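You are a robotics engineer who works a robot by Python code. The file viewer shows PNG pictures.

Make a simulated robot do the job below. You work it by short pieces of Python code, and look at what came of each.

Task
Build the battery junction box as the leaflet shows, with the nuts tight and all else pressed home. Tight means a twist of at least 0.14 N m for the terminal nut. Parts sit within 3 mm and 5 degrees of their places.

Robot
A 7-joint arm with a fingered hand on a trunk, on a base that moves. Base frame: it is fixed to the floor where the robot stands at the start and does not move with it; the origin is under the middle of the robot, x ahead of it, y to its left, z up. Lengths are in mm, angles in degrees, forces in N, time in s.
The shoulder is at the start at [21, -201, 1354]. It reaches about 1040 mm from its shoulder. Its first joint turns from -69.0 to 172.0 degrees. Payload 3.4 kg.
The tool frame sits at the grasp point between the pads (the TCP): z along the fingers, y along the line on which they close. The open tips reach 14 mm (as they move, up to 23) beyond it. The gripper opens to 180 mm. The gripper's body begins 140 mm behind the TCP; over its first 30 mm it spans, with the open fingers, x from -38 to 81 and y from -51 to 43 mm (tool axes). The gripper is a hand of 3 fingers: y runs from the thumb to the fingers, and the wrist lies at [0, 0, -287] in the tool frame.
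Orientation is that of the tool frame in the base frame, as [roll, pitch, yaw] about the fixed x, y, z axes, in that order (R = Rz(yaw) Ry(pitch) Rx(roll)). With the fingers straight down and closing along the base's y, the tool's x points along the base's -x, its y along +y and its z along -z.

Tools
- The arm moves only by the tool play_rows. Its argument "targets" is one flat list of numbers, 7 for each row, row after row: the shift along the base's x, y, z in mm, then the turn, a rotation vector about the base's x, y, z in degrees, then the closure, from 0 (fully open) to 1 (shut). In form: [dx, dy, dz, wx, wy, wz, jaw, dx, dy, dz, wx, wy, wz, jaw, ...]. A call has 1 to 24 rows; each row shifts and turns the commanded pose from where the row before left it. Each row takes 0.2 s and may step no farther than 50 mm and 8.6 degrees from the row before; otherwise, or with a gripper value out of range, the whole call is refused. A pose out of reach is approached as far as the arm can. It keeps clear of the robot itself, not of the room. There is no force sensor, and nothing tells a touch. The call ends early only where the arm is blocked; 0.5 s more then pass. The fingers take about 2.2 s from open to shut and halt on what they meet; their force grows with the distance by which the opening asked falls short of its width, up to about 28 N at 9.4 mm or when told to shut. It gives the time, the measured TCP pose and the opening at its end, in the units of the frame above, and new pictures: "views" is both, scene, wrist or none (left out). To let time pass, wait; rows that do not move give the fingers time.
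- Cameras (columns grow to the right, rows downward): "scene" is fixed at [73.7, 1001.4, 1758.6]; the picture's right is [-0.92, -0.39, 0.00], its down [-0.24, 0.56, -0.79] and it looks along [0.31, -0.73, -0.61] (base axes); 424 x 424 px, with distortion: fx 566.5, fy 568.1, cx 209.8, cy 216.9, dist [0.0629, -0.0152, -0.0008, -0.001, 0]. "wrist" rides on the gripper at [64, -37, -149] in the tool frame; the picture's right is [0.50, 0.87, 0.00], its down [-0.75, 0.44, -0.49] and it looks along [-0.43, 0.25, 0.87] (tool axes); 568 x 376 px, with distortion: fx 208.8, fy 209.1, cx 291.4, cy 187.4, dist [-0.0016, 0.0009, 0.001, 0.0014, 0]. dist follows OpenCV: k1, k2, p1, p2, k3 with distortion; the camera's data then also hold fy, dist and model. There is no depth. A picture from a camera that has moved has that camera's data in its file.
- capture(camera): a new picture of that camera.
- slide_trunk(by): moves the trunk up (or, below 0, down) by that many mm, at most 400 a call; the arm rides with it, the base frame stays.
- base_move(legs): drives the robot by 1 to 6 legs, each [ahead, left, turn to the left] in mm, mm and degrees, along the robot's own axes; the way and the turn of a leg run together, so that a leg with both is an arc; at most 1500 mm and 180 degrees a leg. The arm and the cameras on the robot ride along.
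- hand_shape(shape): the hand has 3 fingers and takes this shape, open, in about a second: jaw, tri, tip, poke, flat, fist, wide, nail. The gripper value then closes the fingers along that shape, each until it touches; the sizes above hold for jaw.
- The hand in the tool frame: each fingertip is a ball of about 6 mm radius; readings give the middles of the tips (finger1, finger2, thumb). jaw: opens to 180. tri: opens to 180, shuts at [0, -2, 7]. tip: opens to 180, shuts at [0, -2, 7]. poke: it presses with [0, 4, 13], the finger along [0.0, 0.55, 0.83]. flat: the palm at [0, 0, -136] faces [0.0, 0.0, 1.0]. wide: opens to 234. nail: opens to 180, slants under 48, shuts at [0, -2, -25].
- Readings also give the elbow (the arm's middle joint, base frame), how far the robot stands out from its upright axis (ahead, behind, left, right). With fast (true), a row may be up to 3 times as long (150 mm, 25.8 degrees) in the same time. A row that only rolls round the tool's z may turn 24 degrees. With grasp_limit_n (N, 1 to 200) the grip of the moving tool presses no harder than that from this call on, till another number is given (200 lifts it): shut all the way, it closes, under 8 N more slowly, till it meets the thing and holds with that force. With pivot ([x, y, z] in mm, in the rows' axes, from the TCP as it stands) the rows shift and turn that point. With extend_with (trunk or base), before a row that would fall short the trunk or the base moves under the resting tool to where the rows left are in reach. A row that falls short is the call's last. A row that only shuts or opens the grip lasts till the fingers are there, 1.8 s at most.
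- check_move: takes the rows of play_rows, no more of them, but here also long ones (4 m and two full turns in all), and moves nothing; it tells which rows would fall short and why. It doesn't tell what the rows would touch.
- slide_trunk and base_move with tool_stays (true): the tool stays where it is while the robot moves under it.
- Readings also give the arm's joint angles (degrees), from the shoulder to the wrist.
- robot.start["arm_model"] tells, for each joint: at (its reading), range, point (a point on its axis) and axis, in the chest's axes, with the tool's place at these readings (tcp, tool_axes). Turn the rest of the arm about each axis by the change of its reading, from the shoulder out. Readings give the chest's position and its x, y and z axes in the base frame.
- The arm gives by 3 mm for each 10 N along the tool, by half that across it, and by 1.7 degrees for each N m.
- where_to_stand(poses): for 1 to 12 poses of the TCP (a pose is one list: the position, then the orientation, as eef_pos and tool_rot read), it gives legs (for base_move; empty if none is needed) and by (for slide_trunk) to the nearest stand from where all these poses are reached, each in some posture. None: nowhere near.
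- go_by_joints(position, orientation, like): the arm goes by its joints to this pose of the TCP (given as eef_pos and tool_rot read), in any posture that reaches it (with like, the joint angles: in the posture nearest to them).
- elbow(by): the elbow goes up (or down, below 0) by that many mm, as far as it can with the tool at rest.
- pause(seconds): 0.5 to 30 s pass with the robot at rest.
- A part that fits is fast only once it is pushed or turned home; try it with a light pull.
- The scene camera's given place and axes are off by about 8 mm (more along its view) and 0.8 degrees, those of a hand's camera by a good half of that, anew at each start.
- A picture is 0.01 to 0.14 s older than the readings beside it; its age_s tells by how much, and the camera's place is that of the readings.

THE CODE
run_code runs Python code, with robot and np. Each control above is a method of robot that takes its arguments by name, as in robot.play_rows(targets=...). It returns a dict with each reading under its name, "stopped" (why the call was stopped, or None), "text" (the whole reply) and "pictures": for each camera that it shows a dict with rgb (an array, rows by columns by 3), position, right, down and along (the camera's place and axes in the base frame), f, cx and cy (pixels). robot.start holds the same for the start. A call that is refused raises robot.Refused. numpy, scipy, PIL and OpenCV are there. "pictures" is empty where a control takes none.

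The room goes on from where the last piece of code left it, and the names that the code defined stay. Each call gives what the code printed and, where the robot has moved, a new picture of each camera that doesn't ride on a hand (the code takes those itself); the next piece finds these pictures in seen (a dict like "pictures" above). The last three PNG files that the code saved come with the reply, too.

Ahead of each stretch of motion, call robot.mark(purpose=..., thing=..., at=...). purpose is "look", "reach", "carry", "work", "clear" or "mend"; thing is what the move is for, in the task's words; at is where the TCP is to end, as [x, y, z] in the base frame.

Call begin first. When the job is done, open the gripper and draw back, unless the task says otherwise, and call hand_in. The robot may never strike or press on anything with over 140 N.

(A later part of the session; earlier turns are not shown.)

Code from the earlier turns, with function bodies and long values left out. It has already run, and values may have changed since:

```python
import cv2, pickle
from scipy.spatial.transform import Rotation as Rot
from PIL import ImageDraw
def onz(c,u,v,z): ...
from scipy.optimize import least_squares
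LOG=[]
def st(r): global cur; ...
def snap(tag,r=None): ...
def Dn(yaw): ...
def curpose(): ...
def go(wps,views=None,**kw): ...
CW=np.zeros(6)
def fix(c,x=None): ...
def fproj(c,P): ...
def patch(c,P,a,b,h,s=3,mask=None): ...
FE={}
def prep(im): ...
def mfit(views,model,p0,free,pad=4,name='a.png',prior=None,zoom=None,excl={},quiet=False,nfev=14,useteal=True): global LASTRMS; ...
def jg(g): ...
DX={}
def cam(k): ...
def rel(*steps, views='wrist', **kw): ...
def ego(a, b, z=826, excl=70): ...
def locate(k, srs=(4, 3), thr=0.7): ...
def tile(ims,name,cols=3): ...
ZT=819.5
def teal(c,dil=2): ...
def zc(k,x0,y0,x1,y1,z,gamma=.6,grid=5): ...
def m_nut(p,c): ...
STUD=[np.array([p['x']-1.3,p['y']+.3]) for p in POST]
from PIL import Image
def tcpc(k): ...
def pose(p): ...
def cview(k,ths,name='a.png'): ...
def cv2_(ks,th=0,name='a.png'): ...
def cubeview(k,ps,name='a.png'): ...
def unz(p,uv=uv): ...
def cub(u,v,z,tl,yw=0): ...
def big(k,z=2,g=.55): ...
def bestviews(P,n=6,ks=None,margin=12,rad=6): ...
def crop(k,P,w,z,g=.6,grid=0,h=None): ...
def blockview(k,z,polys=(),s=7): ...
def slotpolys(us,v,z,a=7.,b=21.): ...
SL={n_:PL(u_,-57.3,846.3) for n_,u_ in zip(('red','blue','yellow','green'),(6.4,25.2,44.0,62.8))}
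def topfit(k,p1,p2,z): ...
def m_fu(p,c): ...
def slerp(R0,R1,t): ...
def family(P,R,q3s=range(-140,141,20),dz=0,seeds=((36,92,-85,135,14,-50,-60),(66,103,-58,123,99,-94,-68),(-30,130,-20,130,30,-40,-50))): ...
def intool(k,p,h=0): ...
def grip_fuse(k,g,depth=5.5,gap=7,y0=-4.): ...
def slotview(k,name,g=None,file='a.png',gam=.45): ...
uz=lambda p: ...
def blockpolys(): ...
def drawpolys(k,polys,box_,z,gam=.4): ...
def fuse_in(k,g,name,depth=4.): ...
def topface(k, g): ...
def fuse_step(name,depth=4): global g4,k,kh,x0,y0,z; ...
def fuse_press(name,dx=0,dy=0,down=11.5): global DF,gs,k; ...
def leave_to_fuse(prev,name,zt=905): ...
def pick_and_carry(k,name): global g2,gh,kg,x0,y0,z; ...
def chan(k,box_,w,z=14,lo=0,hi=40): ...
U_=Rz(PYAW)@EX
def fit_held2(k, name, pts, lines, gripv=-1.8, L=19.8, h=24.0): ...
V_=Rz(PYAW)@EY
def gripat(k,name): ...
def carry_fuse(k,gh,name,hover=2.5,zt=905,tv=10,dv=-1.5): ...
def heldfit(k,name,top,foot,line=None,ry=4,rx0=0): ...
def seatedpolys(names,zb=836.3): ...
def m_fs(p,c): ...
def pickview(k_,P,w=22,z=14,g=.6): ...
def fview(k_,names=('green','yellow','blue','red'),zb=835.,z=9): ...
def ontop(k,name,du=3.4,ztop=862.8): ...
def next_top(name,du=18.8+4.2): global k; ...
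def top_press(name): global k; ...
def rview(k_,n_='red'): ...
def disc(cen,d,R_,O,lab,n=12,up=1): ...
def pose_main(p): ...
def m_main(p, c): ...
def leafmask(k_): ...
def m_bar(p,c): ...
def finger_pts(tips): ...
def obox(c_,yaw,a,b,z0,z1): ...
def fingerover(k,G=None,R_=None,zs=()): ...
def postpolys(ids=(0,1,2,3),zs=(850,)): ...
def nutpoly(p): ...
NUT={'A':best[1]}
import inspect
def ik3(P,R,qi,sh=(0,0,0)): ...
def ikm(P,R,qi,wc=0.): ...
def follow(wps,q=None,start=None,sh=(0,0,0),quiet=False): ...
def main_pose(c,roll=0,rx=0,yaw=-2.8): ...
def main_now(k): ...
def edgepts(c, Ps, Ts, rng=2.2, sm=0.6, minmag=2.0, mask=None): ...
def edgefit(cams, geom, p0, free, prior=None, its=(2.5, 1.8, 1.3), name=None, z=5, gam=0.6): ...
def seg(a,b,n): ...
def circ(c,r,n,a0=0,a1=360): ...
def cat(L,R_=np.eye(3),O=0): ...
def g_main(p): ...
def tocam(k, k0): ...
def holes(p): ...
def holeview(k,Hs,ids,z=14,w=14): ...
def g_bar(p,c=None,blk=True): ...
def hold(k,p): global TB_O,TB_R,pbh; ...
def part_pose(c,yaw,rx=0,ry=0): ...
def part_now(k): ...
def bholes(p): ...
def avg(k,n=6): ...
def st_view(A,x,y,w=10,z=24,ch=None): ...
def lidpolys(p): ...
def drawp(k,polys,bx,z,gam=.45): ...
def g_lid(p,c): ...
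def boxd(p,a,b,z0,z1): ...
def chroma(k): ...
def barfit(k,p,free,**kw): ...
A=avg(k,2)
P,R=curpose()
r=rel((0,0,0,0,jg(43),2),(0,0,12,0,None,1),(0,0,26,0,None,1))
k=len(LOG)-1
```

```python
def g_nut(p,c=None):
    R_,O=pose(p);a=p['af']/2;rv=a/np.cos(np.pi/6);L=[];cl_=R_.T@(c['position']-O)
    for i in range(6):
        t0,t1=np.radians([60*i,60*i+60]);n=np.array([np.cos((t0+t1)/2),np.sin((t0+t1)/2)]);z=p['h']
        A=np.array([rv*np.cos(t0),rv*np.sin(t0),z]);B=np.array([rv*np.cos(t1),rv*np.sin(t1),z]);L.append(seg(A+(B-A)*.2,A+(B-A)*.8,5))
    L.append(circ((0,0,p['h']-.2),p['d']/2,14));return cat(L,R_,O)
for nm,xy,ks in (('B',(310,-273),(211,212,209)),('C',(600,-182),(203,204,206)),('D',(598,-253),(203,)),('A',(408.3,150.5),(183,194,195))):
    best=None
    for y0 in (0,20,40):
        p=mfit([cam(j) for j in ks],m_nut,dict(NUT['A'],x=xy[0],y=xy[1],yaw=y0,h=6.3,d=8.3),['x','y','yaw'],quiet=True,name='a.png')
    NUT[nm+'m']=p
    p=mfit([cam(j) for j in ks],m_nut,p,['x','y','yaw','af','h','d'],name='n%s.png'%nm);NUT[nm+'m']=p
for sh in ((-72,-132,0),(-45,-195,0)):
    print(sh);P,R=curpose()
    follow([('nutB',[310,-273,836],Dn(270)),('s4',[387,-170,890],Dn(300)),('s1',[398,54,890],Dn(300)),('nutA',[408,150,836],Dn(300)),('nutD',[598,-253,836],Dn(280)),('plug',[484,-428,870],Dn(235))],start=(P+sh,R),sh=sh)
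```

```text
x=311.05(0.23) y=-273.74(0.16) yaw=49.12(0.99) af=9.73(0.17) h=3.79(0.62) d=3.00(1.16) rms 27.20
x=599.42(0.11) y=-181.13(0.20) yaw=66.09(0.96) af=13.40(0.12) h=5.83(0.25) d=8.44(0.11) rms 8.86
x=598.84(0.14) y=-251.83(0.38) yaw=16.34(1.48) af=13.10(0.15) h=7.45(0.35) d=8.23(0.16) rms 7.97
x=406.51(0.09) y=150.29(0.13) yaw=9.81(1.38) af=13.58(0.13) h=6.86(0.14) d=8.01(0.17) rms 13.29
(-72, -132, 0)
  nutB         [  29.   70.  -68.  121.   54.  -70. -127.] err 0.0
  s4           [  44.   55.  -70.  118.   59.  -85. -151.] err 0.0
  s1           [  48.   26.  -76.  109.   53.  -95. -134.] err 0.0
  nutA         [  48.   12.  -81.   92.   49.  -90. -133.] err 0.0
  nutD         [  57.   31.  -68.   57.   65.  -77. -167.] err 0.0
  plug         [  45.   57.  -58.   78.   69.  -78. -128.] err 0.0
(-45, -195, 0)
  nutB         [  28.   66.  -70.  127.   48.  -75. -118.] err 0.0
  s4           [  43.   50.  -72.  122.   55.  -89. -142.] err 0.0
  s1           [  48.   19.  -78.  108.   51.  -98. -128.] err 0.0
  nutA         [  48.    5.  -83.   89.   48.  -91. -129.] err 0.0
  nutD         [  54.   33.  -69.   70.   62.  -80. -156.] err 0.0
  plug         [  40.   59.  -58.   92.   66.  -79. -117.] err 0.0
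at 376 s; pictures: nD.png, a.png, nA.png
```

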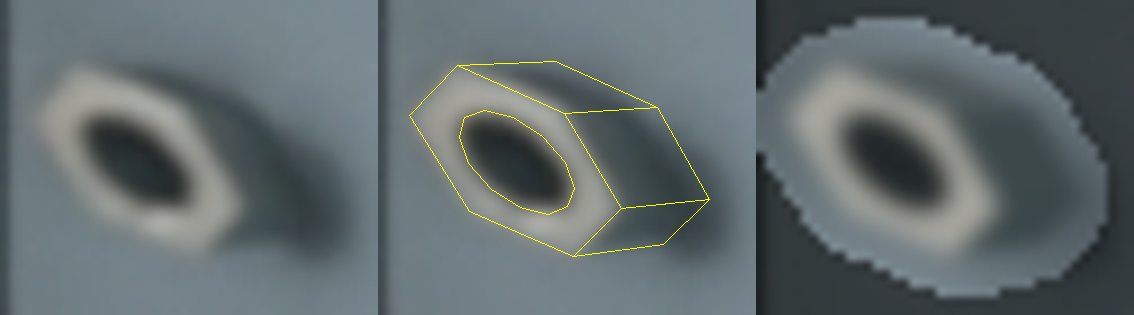

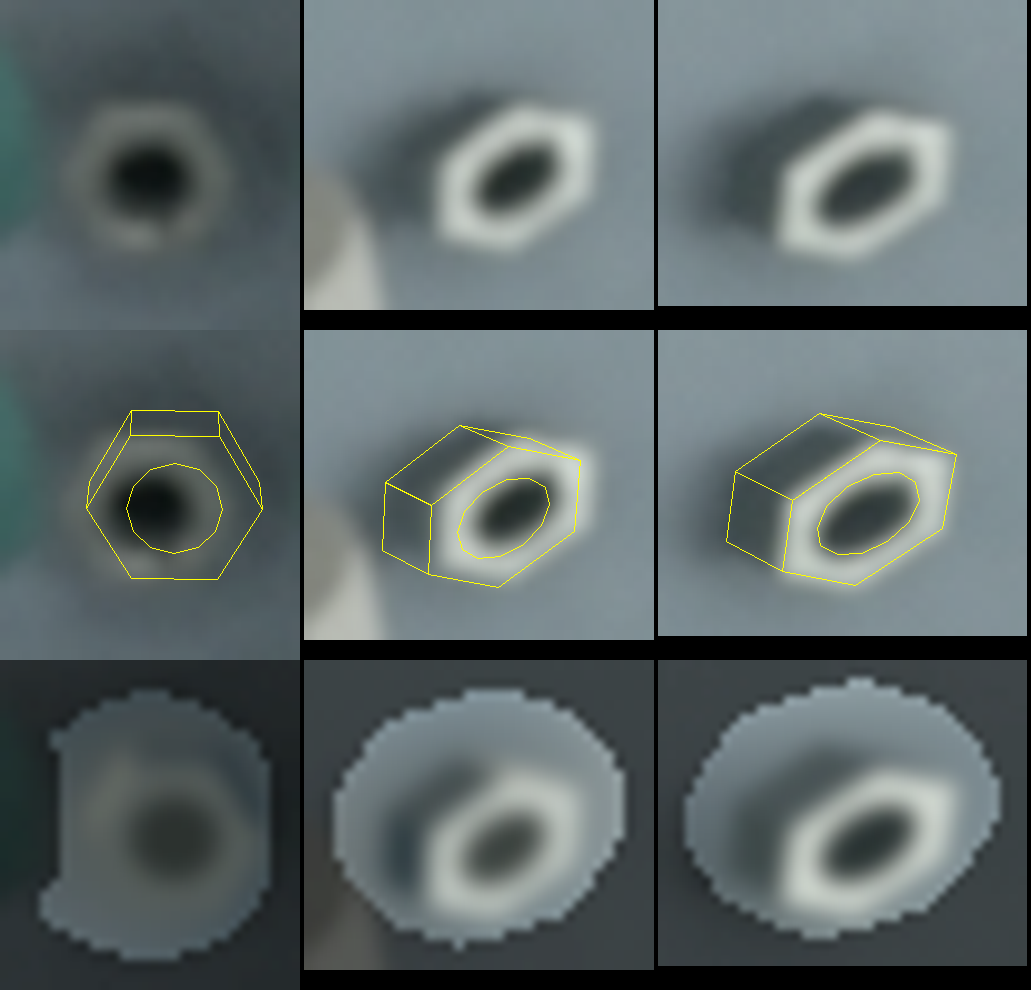

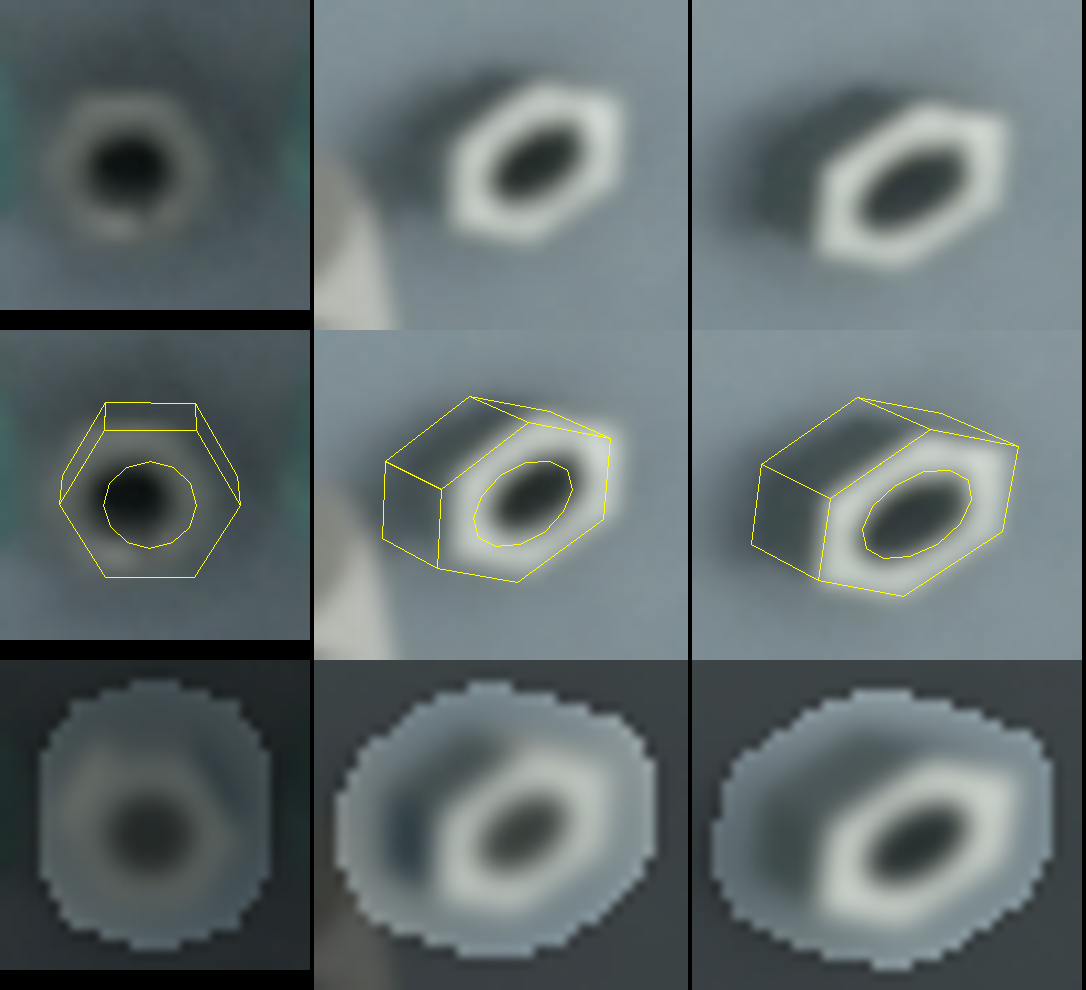

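```python
def nutfit(k,uv=None,p0=None,z=ZT,free=('x','y','yaw'),name='a.png',yaws=(0,20,40)):
    c=cam(k);p=dict(p0 or NUT['A'],z=z,af=13.2,h=6.8,d=8.3)
    if uv is not None: P=onz(c,*uv,z+6.8);p.update(x=P[0],y=P[1])
    out=[]
    for y0 in yaws:
        q=edgefit([c],lambda p,i:g_nut(p,c),dict(p,yaw=y0),list(free),its=(2.2,1.6,1.2));M=edgepts(c,*g_nut(q,c),1.0);e=((fproj(c,g_nut(q,c)[0])-M[0])*M[1]).sum(1);out.append(((M[2]/(1+(e/.3)**2)).sum(),q))
    q=max(out,key=lambda t:t[0])[1];q=edgefit([c],lambda p,i:g_nut(p,c),q,list(free),its=(1.2,),name=name,z=14);return q
NUT['B']=nutfit(212,(428,64),name='a.png');nb2=nutfit(211,(457.5,60.5),name='b.png')
robot.mark(purpose='reach',thing='terminal nut',at=[NUT['B']['x'],NUT['B']['y'],834.])
r=robot.base_move(legs=[[-68,-136,0]]);st(r);print(r['chest position'],[n for n in r if 'base' in n]);snap('after base',None);k=len(LOG)-1;big(k).save('c.png')
```

```text
x=317.34(0.15) y=-274.86(0.10) yaw=15.55(2.87) med 0.20
x=317.31(0.12) y=-274.86(0.12) yaw=19.39(3.01) med 0.16
x=317.37(0.13) y=-274.88(0.11) yaw=22.27(3.05) med 0.18
x=317.32(0.12) y=-274.87(0.12) yaw=20.32(3.02) med 0.19
x=316.04(0.10) y=-275.69(0.07) yaw=18.77(2.47) med 0.13
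x=316.05(0.10) y=-275.69(0.09) yaw=19.29(2.51) med 0.16
x=316.08(0.10) y=-275.70(0.08) yaw=21.32(2.19) med 0.14
x=316.05(0.10) y=-275.69(0.09) yaw=19.61(2.64) med 0.17
t 377.9 pos [313.7, -279.2, 903.2] rot [179.9, -1.1, -85.3] gap 43.1 stop None q [34.1, 74.2, -64.9, 129.1, 59.5, -77.5, -129.2]
   tips [[23.2, 13.7, 7.5], [-23.8, 13.5, 7.1], [0.2, -29.6, 8.7]]
[-65.3, 59.9, 1393.2] []
pic 213 after base [ 356.1 -336.9 1054.3]
at 378 s; pictures: scene, a.png, b.png, c.png
```

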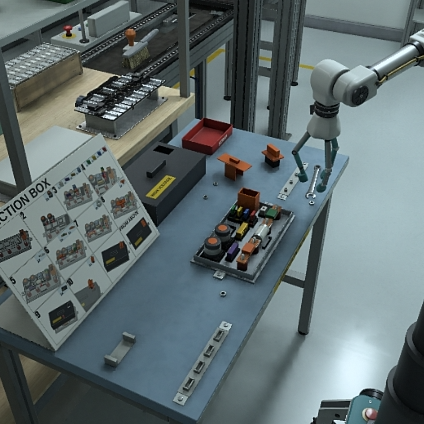

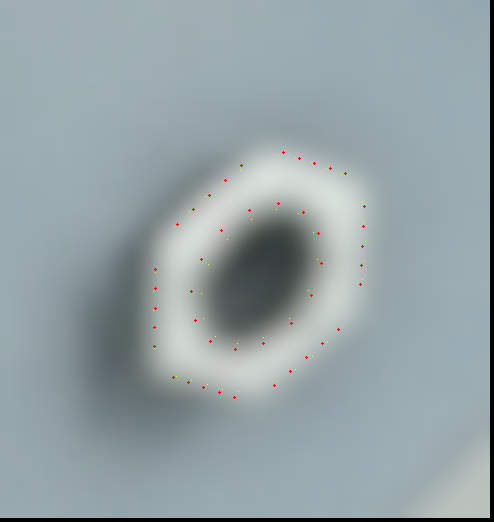

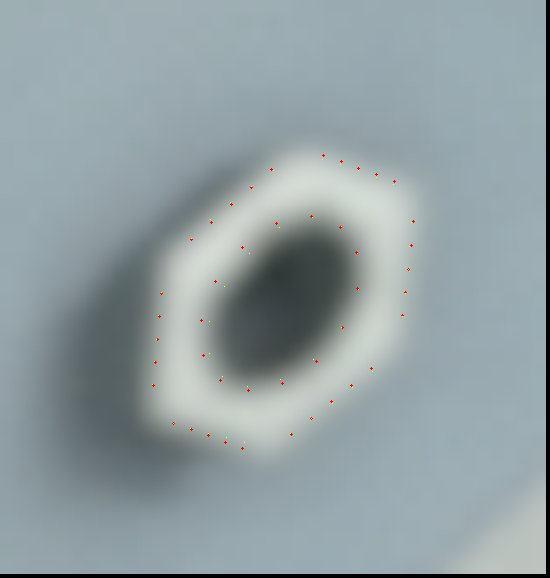

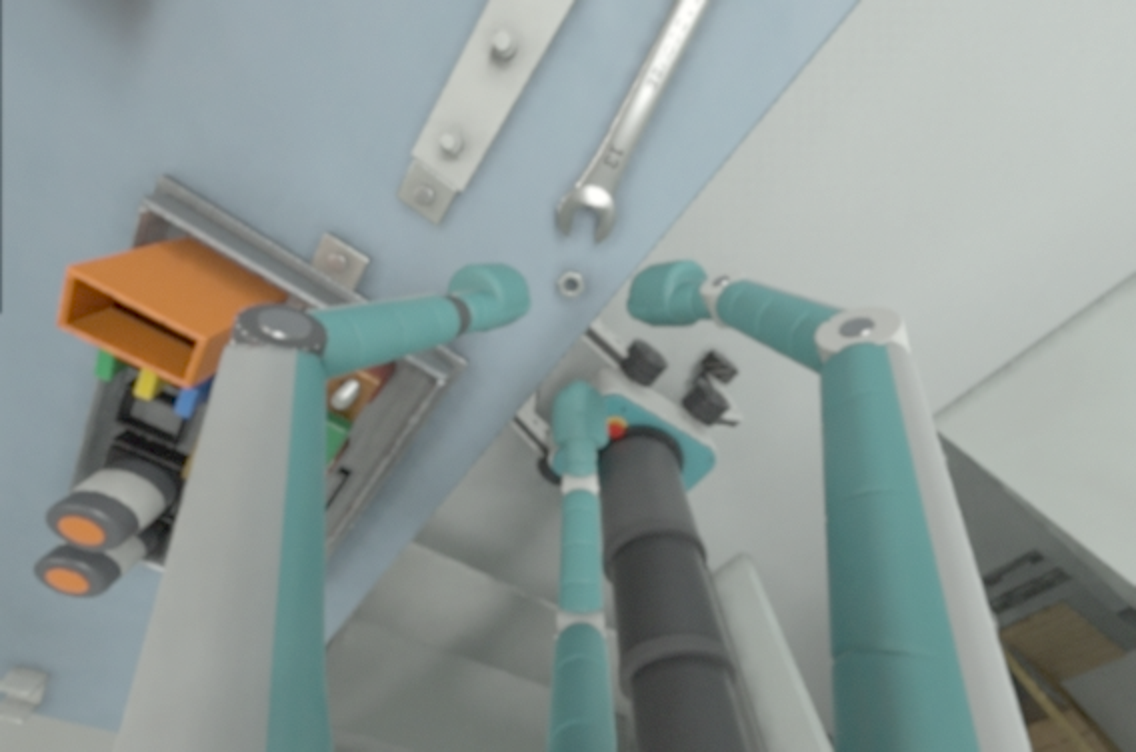

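```python
locate(k);nb=nutfit(k,(285,142),name='a.png',yaws=(20,));c=cam(k)
print('prongs',onz(c,281,118,ZT+4),onz(c,299.5,121,ZT+4),'edge',onz(c,300,155,ZT))
NOFF=np.array([-.2,-1.0,0]);Rg=Dn(260);G=np.array([nb['x'],nb['y'],848])-Rg@NOFF
P,R=tcpc(k);d=G-P;w=Rot.from_matrix(Rg@R.T).as_rotvec(degrees=True);print(d,w)
r=rel((*d,w,jg(20),3));snap('near nut B',r);k=len(LOG)-1;avg(k,3);big(k).save('c.png')
nb=nutfit(k,p0=nb,name='a.png',yaws=(20,));print(intool(k,nb));c=cam(k)
```

```text
locate 213 [0.12, 0.37, -0.18, -0.02, 0.03, -0.04] tabR:0.6 nut1:0.4 open:1.2 pc3:0.2 pc8:0.6 orB2:0.1
x=316.30(0.21) y=-276.27(0.17) yaw=58.13(4.93) med 0.17
x=316.24(0.20) y=-276.24(0.17) yaw=60.69(4.53) med 0.16
prongs [ 333.8 -293.8  823.5] [ 316.  -302.3  823.5] edge [ 292.2 -270.9  819.5]
[  1.4   2.8 -56. ] [  1.1  -0.2 -14.8]
t 379.5 pos [315.1, -274.2, 848.2] rot [-179.8, 0.1, -99.9] gap 20.0 stop None q [29.3, 70.3, -66.1, 123.0, 54.4, -72.3, -115.6]
   tips [[15.1, 8.3, 6.3], [-13.4, 8.1, 7.5], [0.0, -15.5, 6.7]]
pic 214 near nut B [ 339.8 -343.9  997.8]
x=316.52(0.13) y=-276.77(0.11) yaw=19.65(4.44) med 0.11
x=316.52(0.13) y=-276.76(0.10) yaw=19.73(3.95) med 0.09
[ 2.  -1.7 28.7]
at 380 s; pictures: scene, c.png, a.png
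```

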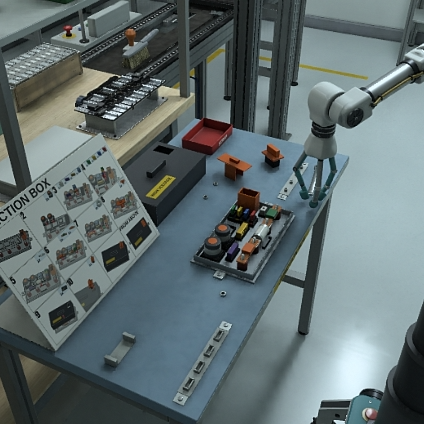

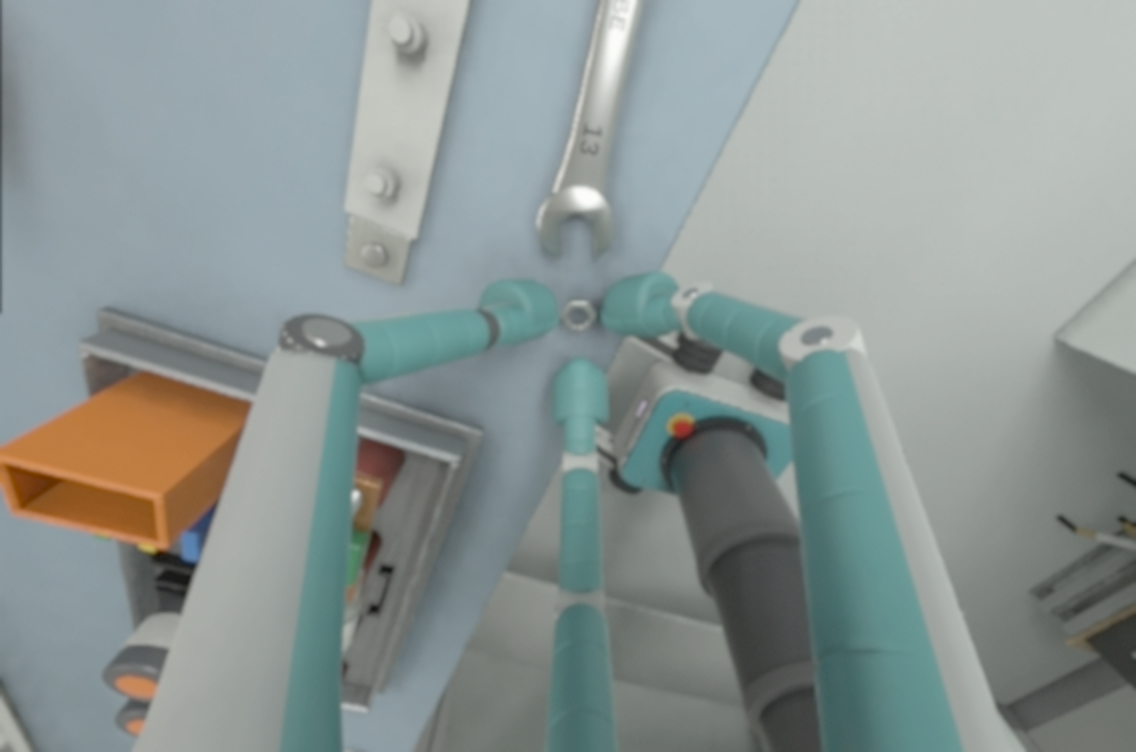

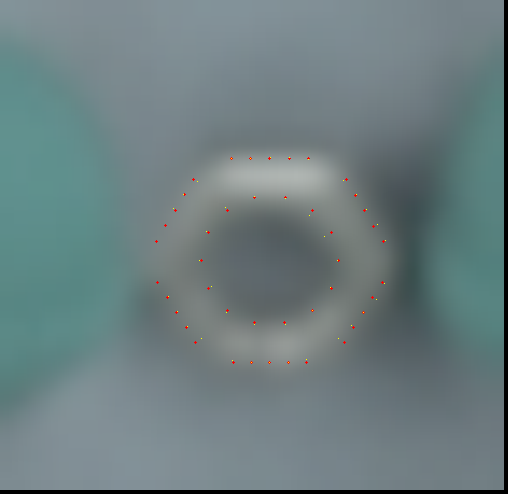

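```python
P,R=tcpc(k);io=intool(k,nb);d=R@np.r_[io[:2]-[0,-.4],0];print(P,d)
r=rel((d[0],d[1],-6,0,None,1),(0,0,833.6-P[2]+6,0,None,2));snap('at nut B',r);k=len(LOG)-1;ego(k-1,k,z=820);nb1=nutfit(k,p0=nb,yaws=(20,));print(intool(k,nb1))
r=rel((0,0,0,0,jg(11),1),grasp_limit_n=6);snap('nut B touch',r);k=len(LOG)-1;ego(k-1,k,z=820)
tile([zc(j,255,130,325,200,9,.5,0) for j in (k-1,k)],'b.png',2)
```

```text
[ 315.  -274.5  848.2] [ 1.  -2.2  0. ]
t 380.5 pos [316.6, -274.9, 835.0] rot [-179.8, 0.1, -99.9] gap 20.0 stop None q [28.6, 69.4, -66.6, 121.2, 53.6, -71.1, -116.2]
   tips [[15.1, 8.3, 6.3], [-13.4, 8.1, 7.5], [0.0, -15.5, 6.7]]
pic 215 at nut B [ 340.8 -346.   983.3]
ego 214->215 TCP shift [1.01, -2.33, -12.36] turn [0.48, 0.68, -0.09] n 29 med 0.15
x=317.03(0.10) y=-276.96(0.09) yaw=19.37(2.76) med 0.08
x=317.03(0.10) y=-276.97(0.09) yaw=20.16(2.80) med 0.08
[ 0.2 -1.  14.2]
t 381.7 pos [316.3, -275.9, 836.9] rot [-179.7, 0.1, -99.9] gap 11.7 stop None q [28.7, 69.6, -66.5, 121.3, 53.6, -71.1, -116.2]
   tips [[5.5, 3.7, 4.4], [-5.8, 3.3, 5.2], [0.2, -6.5, 5.0]]
pic 216 nut B touch [ 341.1 -345.6  987. ]
ego 215->216 TCP shift [0.14, -0.16, 1.98] turn [-0.11, -0.19, 0.09] n 41 med 0.09
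at 382 s; pictures: scene, a.png, b.png
```

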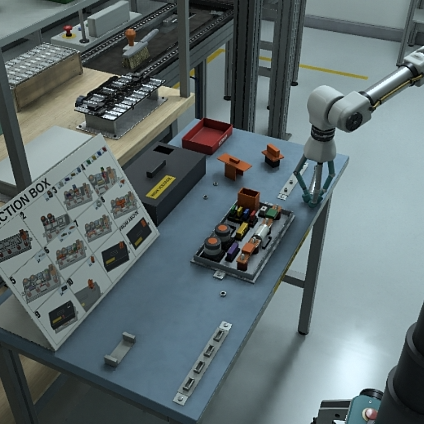

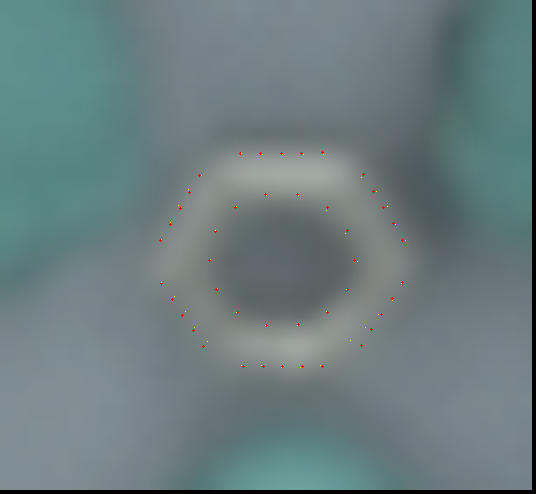

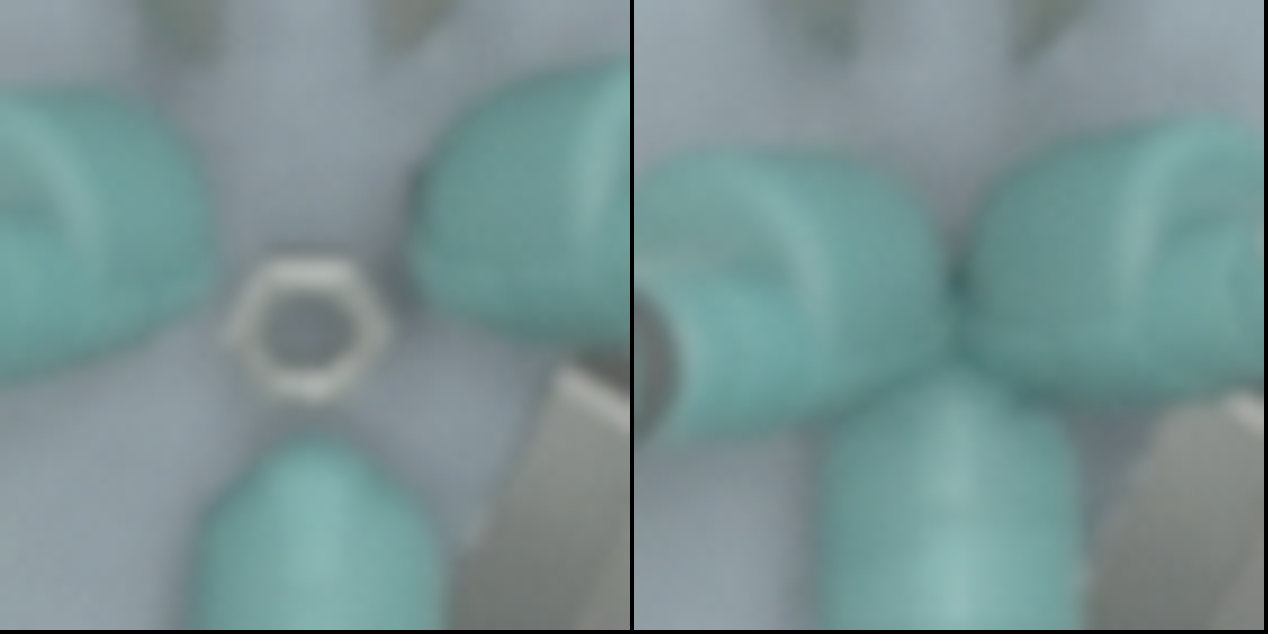

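```python
robot.mark(purpose='carry',thing='terminal nut',at=[float(STUD[3][0]),float(STUD[3][1]),884.])
r=rel((0,0,0,0,jg(7),1),(0,0,8,0,None,1),(0,0,8,0,None,1),(6,10,30,5,None,1),grasp_limit_n=7);snap('nut B lifted',r);k=len(LOG)-1
tile([zc(k,230,90,350,210,6,.5,0),zc(robot.capture(camera='scene')['pictures']['scene'],290,160,345,215,13,.6,0)],'b.png',2)
```

```text
t 383.1 pos [322.1, -266.7, 879.7] rot [-179.9, 0.0, -94.9] gap 11.6 stop None q [32.1, 71.1, -64.8, 126.0, 57.5, -76.0, -119.7]
   tips [[5.6, 3.6, 4.8], [-4.6, 3.1, 4.6], [0.2, -6.5, 5.0]]
pic 217 nut B lifted [ 352.5 -334.4 1029.8]
at 383 s; pictures: scene, b.png
```

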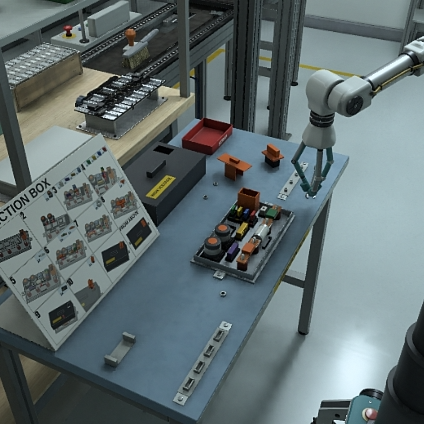

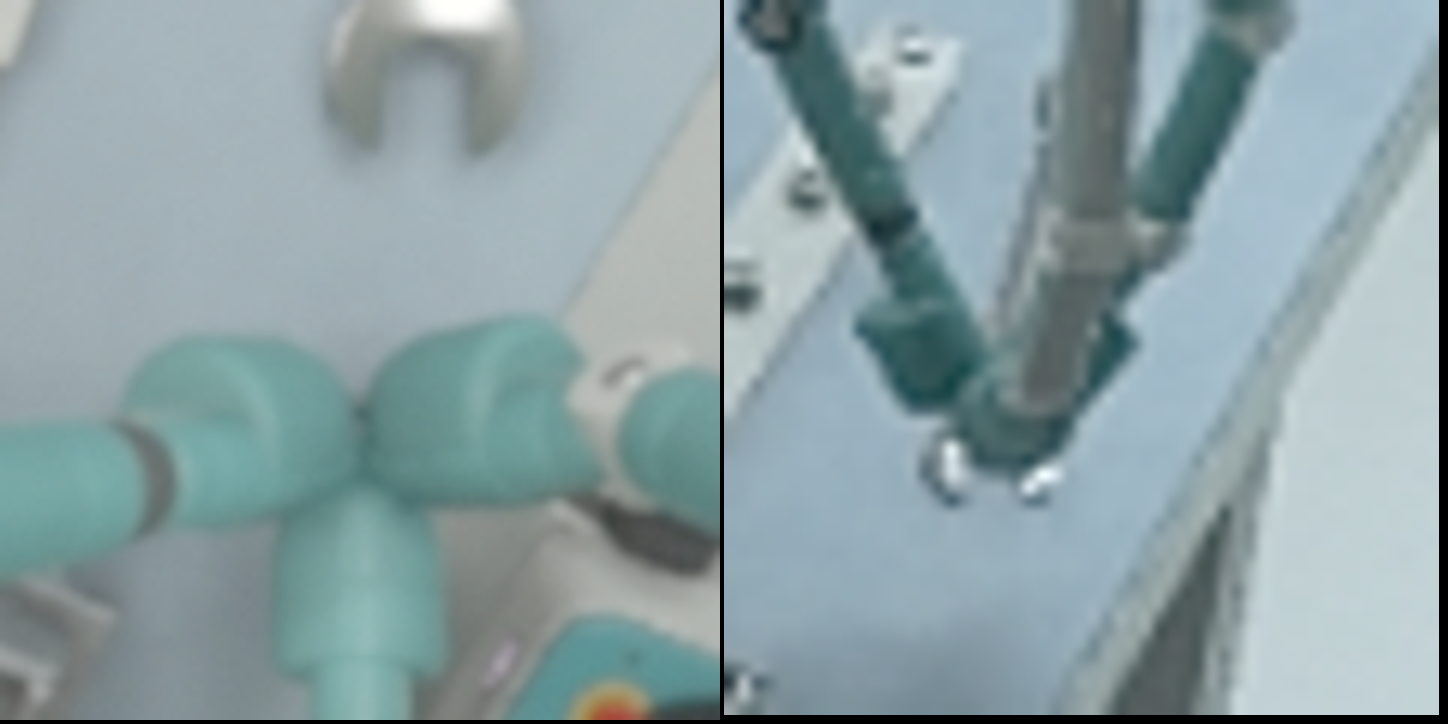

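```python
NOFF=np.array([0,-.9,0]);Rg=Dn(308);G=np.r_[STUD[3],916]-Rg@NOFF;P,R=curpose()
follow([('mid',[345,-230,906],slerp(R,Rg,.45)),('hov',G,Rg)])
r=go([([345,-230,906],slerp(R,Rg,.45),None,45),(G,Rg,None,30)],views='wrist');snap('over stud4',r);k=len(LOG)-1;A=avg(k,4);locate(k);big(k).save('c.png')
tile([zc(k,255,105,325,185,9,.6,0),drawpolys(k,postpolys([3])[1:],(255,105,325,185),9,.6)],'b.png',2);print(fproj(cam(k),np.array([np.r_[STUD[3],869.5]])))
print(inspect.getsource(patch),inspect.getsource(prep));print({n:(F['P'].round(1).tolist(),F['h']) for n,F in FE.items()})
```

```text
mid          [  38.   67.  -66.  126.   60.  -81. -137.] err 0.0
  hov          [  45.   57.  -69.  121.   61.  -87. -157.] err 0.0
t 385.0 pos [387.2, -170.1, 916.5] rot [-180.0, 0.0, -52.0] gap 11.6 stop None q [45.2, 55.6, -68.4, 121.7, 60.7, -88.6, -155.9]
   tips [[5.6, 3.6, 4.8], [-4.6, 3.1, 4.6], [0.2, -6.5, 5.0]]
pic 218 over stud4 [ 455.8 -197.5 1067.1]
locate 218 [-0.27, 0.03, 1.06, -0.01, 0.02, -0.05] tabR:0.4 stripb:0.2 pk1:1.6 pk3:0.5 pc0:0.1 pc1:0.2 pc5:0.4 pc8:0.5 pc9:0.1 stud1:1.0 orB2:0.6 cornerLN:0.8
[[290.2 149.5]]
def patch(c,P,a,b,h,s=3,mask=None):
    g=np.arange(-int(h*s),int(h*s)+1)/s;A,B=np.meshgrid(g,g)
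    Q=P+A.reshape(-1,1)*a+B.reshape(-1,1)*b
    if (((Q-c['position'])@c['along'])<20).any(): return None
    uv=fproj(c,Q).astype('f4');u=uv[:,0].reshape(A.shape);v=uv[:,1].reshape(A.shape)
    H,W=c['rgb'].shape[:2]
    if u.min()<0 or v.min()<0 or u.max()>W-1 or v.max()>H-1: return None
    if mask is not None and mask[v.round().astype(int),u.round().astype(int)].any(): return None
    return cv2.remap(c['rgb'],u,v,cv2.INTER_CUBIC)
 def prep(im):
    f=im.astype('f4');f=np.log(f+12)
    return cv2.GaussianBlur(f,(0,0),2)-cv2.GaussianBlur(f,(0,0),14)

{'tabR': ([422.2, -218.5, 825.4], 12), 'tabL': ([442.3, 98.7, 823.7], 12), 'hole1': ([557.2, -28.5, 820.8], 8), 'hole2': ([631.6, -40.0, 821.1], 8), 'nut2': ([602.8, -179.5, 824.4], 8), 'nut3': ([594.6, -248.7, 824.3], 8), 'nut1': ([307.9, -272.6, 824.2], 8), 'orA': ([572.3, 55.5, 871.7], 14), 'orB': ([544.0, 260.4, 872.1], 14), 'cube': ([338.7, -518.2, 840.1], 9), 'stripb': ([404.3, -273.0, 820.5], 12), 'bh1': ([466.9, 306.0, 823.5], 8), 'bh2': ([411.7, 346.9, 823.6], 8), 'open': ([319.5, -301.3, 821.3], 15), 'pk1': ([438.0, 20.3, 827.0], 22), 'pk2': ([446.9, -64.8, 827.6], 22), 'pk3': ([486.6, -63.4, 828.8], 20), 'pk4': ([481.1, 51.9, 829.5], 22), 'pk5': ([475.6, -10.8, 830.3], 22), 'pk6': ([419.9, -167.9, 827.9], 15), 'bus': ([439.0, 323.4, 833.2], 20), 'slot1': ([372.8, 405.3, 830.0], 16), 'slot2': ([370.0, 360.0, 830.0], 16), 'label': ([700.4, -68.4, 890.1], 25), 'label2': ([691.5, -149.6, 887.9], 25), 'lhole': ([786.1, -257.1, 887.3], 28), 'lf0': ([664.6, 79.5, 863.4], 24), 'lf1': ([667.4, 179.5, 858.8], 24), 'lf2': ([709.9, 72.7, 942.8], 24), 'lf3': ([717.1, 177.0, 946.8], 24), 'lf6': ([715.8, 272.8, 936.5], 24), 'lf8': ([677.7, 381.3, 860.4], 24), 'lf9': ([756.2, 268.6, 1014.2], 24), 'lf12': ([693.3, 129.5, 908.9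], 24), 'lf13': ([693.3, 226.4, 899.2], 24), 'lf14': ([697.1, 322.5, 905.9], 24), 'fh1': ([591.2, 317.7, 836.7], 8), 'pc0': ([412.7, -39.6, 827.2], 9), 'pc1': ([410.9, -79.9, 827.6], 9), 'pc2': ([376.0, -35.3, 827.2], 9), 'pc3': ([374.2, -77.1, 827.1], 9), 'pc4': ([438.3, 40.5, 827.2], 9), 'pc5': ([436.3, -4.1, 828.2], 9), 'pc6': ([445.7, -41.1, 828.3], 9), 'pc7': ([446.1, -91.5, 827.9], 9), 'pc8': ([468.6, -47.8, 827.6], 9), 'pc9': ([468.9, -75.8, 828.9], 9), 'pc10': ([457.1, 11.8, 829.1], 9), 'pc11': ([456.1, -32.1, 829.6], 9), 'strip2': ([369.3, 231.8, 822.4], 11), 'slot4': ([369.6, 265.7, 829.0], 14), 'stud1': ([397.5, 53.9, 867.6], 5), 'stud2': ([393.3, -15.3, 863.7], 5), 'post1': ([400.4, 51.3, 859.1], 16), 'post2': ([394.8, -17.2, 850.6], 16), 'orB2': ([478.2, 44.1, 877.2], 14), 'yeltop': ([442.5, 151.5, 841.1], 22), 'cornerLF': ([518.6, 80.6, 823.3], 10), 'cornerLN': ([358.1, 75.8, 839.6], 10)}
at 385 s; pictures: scene, c.png, b.png
```

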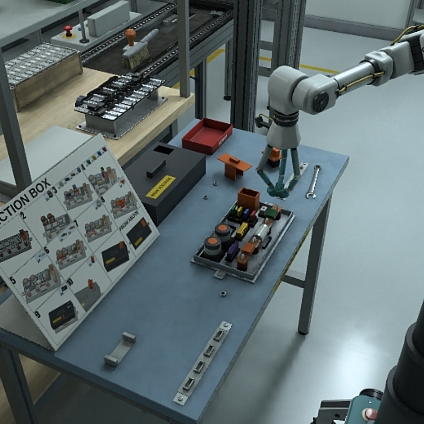

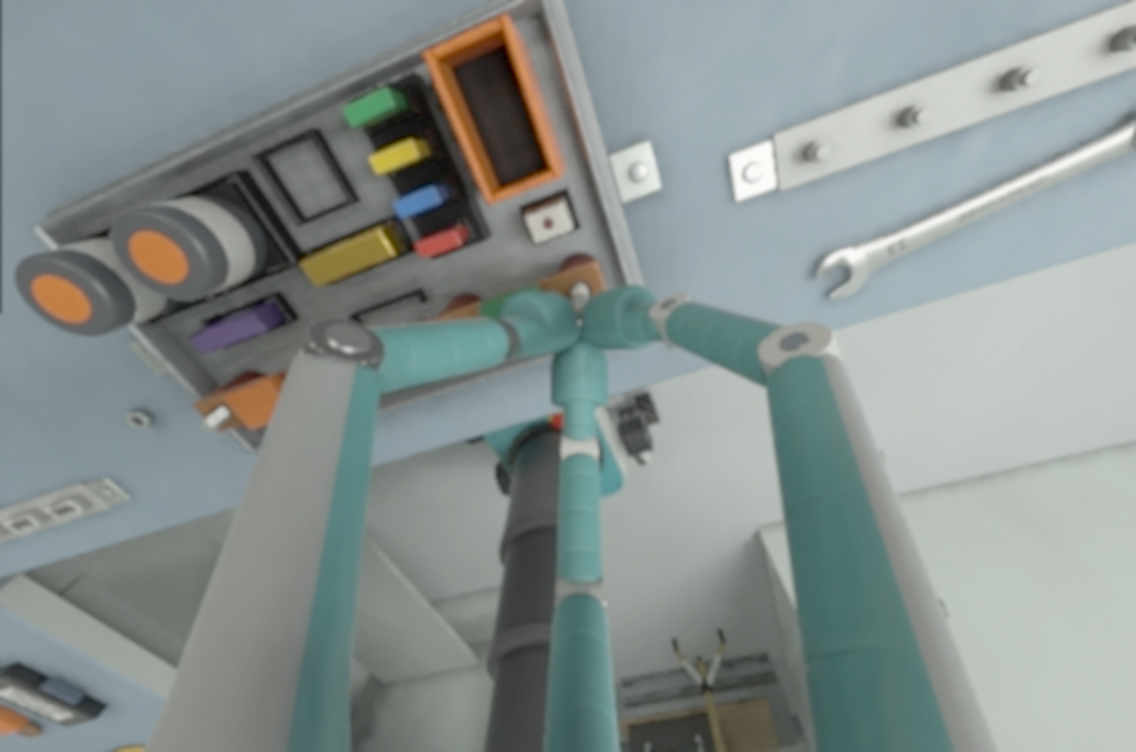

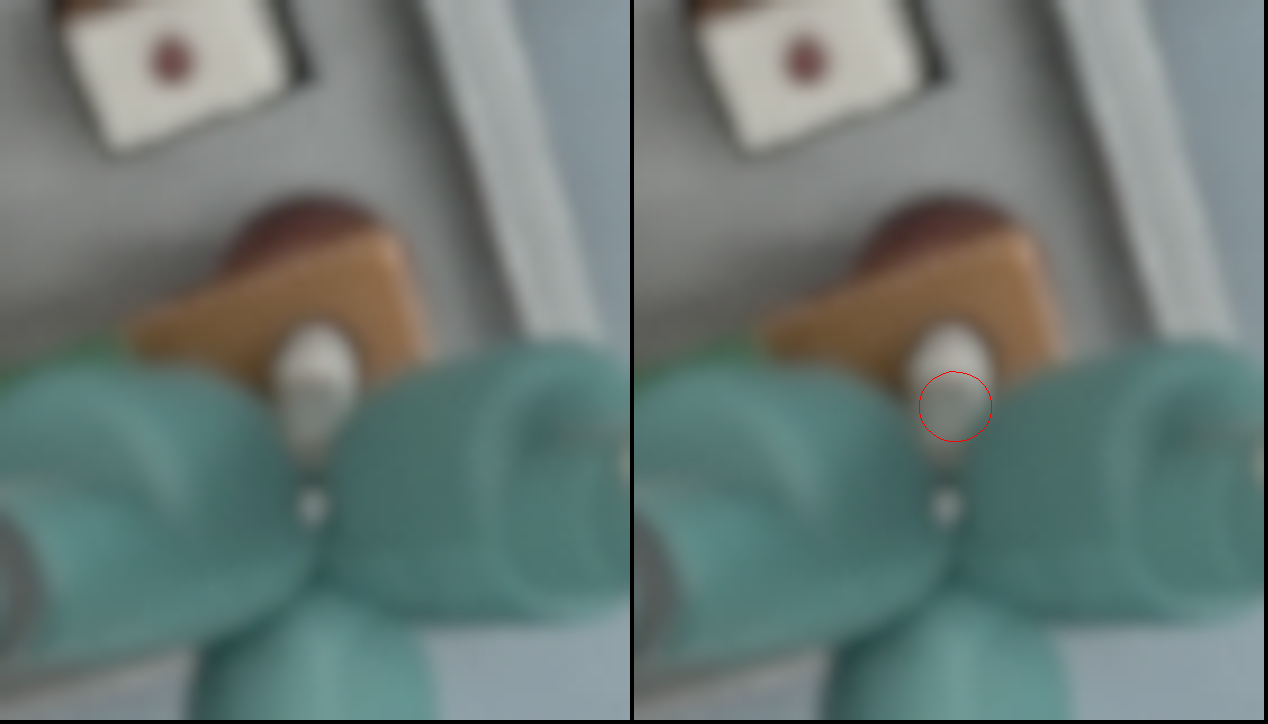

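```python
EX=np.array([1.,0,0]);EY=np.array([0,1.,0])
def toolpix(k,Ls):
    P,R=tcpc(k);return fproj(cam(k),np.array(Ls,float)@R.T+P)
e_=np.array([.866,-.5,0]);n0=np.array([0,-.9,0])
print(toolpix(k,[n0+6.6*e_+[0,0,11],n0+6.6*e_+[0,0,17.8],n0+4.15*e_+[0,0,11],n0+[0,0,11]]))
print(LOG[k]['rgb'][152:168,288:292].mean(2).round().T)
def dot(k,uv,w=4):
    a=LOG[k]['rgb'].astype('f4')[...,1];x,y=np.round(uv).astype(int)
    for it in range(2):
        s=a[y-w:y+w+1,x-w:x+w+1];m=np.clip(np.percentile(s,75)-s-8,0,None);Y,X=np.mgrid[-w:w+1,-w:w+1];u,v=x+(m*X).sum()/m.sum(),y+(m*Y).sum()/m.sum();x,y=int(round(u)),int(round(v))
    return np.array([u,v])
ob={218:dot(218,(274,112)),212:dot(212,(269,100)),207:dot(207,(266.5,102)),189:dot(189,(327,11))}
DOT=least_squares(lambda x:np.concatenate([fproj(cam(j),x[None])[0]-u for j,u in ob.items()]),[420,-167,850]);print(DOT.x,DOT.fun.round(2));DOT=DOT.x
LOC=[(DOT,8)]+[(np.r_[SL[n][:2],862.3],9) for n in SL]+[(FE[n]['P'],FE[n]['h']) for n in ('tabR','stripb','pk3','pc0','pc1','pc3','pc5','pc8','pc9','tabL','hole1','cornerLN','orB2','open','strip2','slot4')]
for su in (-1,1):
    for sv in (-1,1): LOC.append((np.r_[np.array([466.5,-169.5])+su*24*U_[:2]+sv*14*V_[:2],885],6))
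LOC+=[(np.array([476,-10.5,878.]),14),(np.array([445.8,-41,862.]),7),(np.array([445,-89,862.]),7)]
def handmask(c):
    m=teal(c,5).astype('u1');m[150:,400:]|=0
    cv2.fillPoly(m,[np.array([[145,160],[200,160],[185,376],[60,376]]),np.array([[372,158],[430,158],[505,376],[385,376]]),np.array([[270,200],[310,200],[315,376],[268,376]])],1);return m
def reg(b,a,sr=3,pts=None,tilt=.08,quiet=False):
    # camera of picture b from picture a by local patches
    b%=len(LOG);a%=len(LOG);ma,mb=handmask(LOG[a]),handmask(LOG[b]);DX.setdefault(b,np.zeros(6))
    for it in range(2):
        ca,cb=cam(a),cam(b);obs=[]
        for P,h in (pts or LOC):
            if patch(ca,P,EX,EY,h*.8,1,ma) is None or patch(cb,P,EX,EY,h*.8,1,mb) is None: continue
            pa=patch(ca,P,EX,EY,h+sr,3);pb_=patch(cb,P,EX,EY,h+sr,3)
            if pa is None or pb_ is None: continue
            m=int(sr*3);M=cv2.matchTemplate(prep(pb_),prep(pa)[m:-m,m:-m],cv2.TM_CCOEFF_NORMED);y,x=np.unravel_index(M.argmax(),M.shape)
            if M.max()<.75 or min(x,y)==0 or max(x,y)==M.shape[0]-1: continue
            dx=.5*(M[y,x-1]-M[y,x+1])/(M[y,x-1]-2*M[y,x]+M[y,x+1]);dy=.5*(M[y-1,x]-M[y+1,x])/(M[y-1,x]-2*M[y,x]+M[y+1,x])
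            obs.append((P,fproj(cb,P+EX*(x+dx-m)/3+EY*(y+dy-m)/3)[0]))
        if len(obs)<3: print('reg: too few',len(obs));return
        P=np.array([o[0] for o in obs]);uv=np.array([o[1] for o in obs]);x0=DX.get(a,np.zeros(6))
        r=least_squares(lambda x:np.r_[(fproj(fix(LOG[b],CW+x),P)-uv).ravel()/.15,(x[:3]-x0[:3])/1.,(x[3:]-x0[3:])/(2*tilt)],DX[b],loss='soft_l1');DX[b]=r.x
    if not quiet: print('reg %d<-%d n %d med %.2f'%(b,a,len(obs),np.median(abs(r.fun[:-6]))*.15),'TCP',tcpc(b)[0].round(2).tolist())
def studtool(k,S):
    P,R=tcpc(k);return R.T@(np.array(S)-P)
S4=onz(cam(k),289.7,149.7,869.5);print(S4,studtool(k,S4),onz(cam(k),289.9,141.3,855.5))
```

```text
[[288.6 157.1]
 [288.6 154. ]
 [288.6 160. ]
 [288.7 164.7]]
[[69. 65. 55. 47. 41. 36. 34. 42. 53. 57. 52. 46. 44. 47. 50. 51.]
 [72. 66. 56. 47. 42. 34. 33. 47. 66. 72. 63. 50. 43. 44. 45. 44.]
 [71. 63. 53. 47. 41. 35. 32. 45. 62. 65. 56. 44. 38. 38. 39. 38.]
 [66. 56. 47. 43. 41. 37. 36. 39. 46. 47. 42. 36. 35. 36. 38. 37.]]
[ 421.9 -167.4  847.9] [ 0.4  0.3  0.2 -0.2  0.1  0.  -0.5  0.1]
[ 387.2 -169.7  869.5] [ 0.3  0.1 47.1] [ 390.6 -171.4  855.5]
at 385 s; pictures: none, as the robot has not moved
```

```python
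A=avg(k,12)
def slit(a,z=20,x0=278,x1=302,y0=146,y1=178,gain=None):
    b=a[y0:y1,x0:x1].astype('f4');r_=b[...,0];lo,hi=np.percentile(r_,[0,97]);b=np.clip((b-lo)/(hi-lo+1e-6),0,1)**.7*255
    I=Image.fromarray(cv2.resize(b[...,[0,0,0]],None,fx=z,fy=z,interpolation=cv2.INTER_CUBIC).clip(0,255).astype('u1'));d=ImageDraw.Draw(I)
    for y in range(y0,y1,2): d.text((0,(y-y0+.5)*z-5),str(y),fill=(255,255,0));d.point(((289-x0+.5)*z,(y-y0+.5)*z),fill=(255,0,0))
    return I
tile([slit(LOG[j]['rgb'],15) for j in (215,216,217)]+[slit(A,15)]+[slit(LOG[j]['rgb'],15) for j in (179,180,181,182)],'a.png',4)
sc=np.mean([robot.capture(camera='scene')['pictures']['scene']['rgb'].astype('f4') for i in range(8)],0).astype('u1')
P,R=tcpc(k);cS=dict(cam('S'),rgb=sc);u=fproj(cS,np.array([P+R@[0,0,z] for z in (5,11,17.8)]));print(u);x,y=u[1].round().astype(int);zc(cS,x-18,y-18,x+18,y+18,22,.6,0).save('b.png')
```

```text
[[277.6 190.3]
 [277.5 192.1]
 [277.3 194.3]]
at 385 s; pictures: a.png, b.png
```

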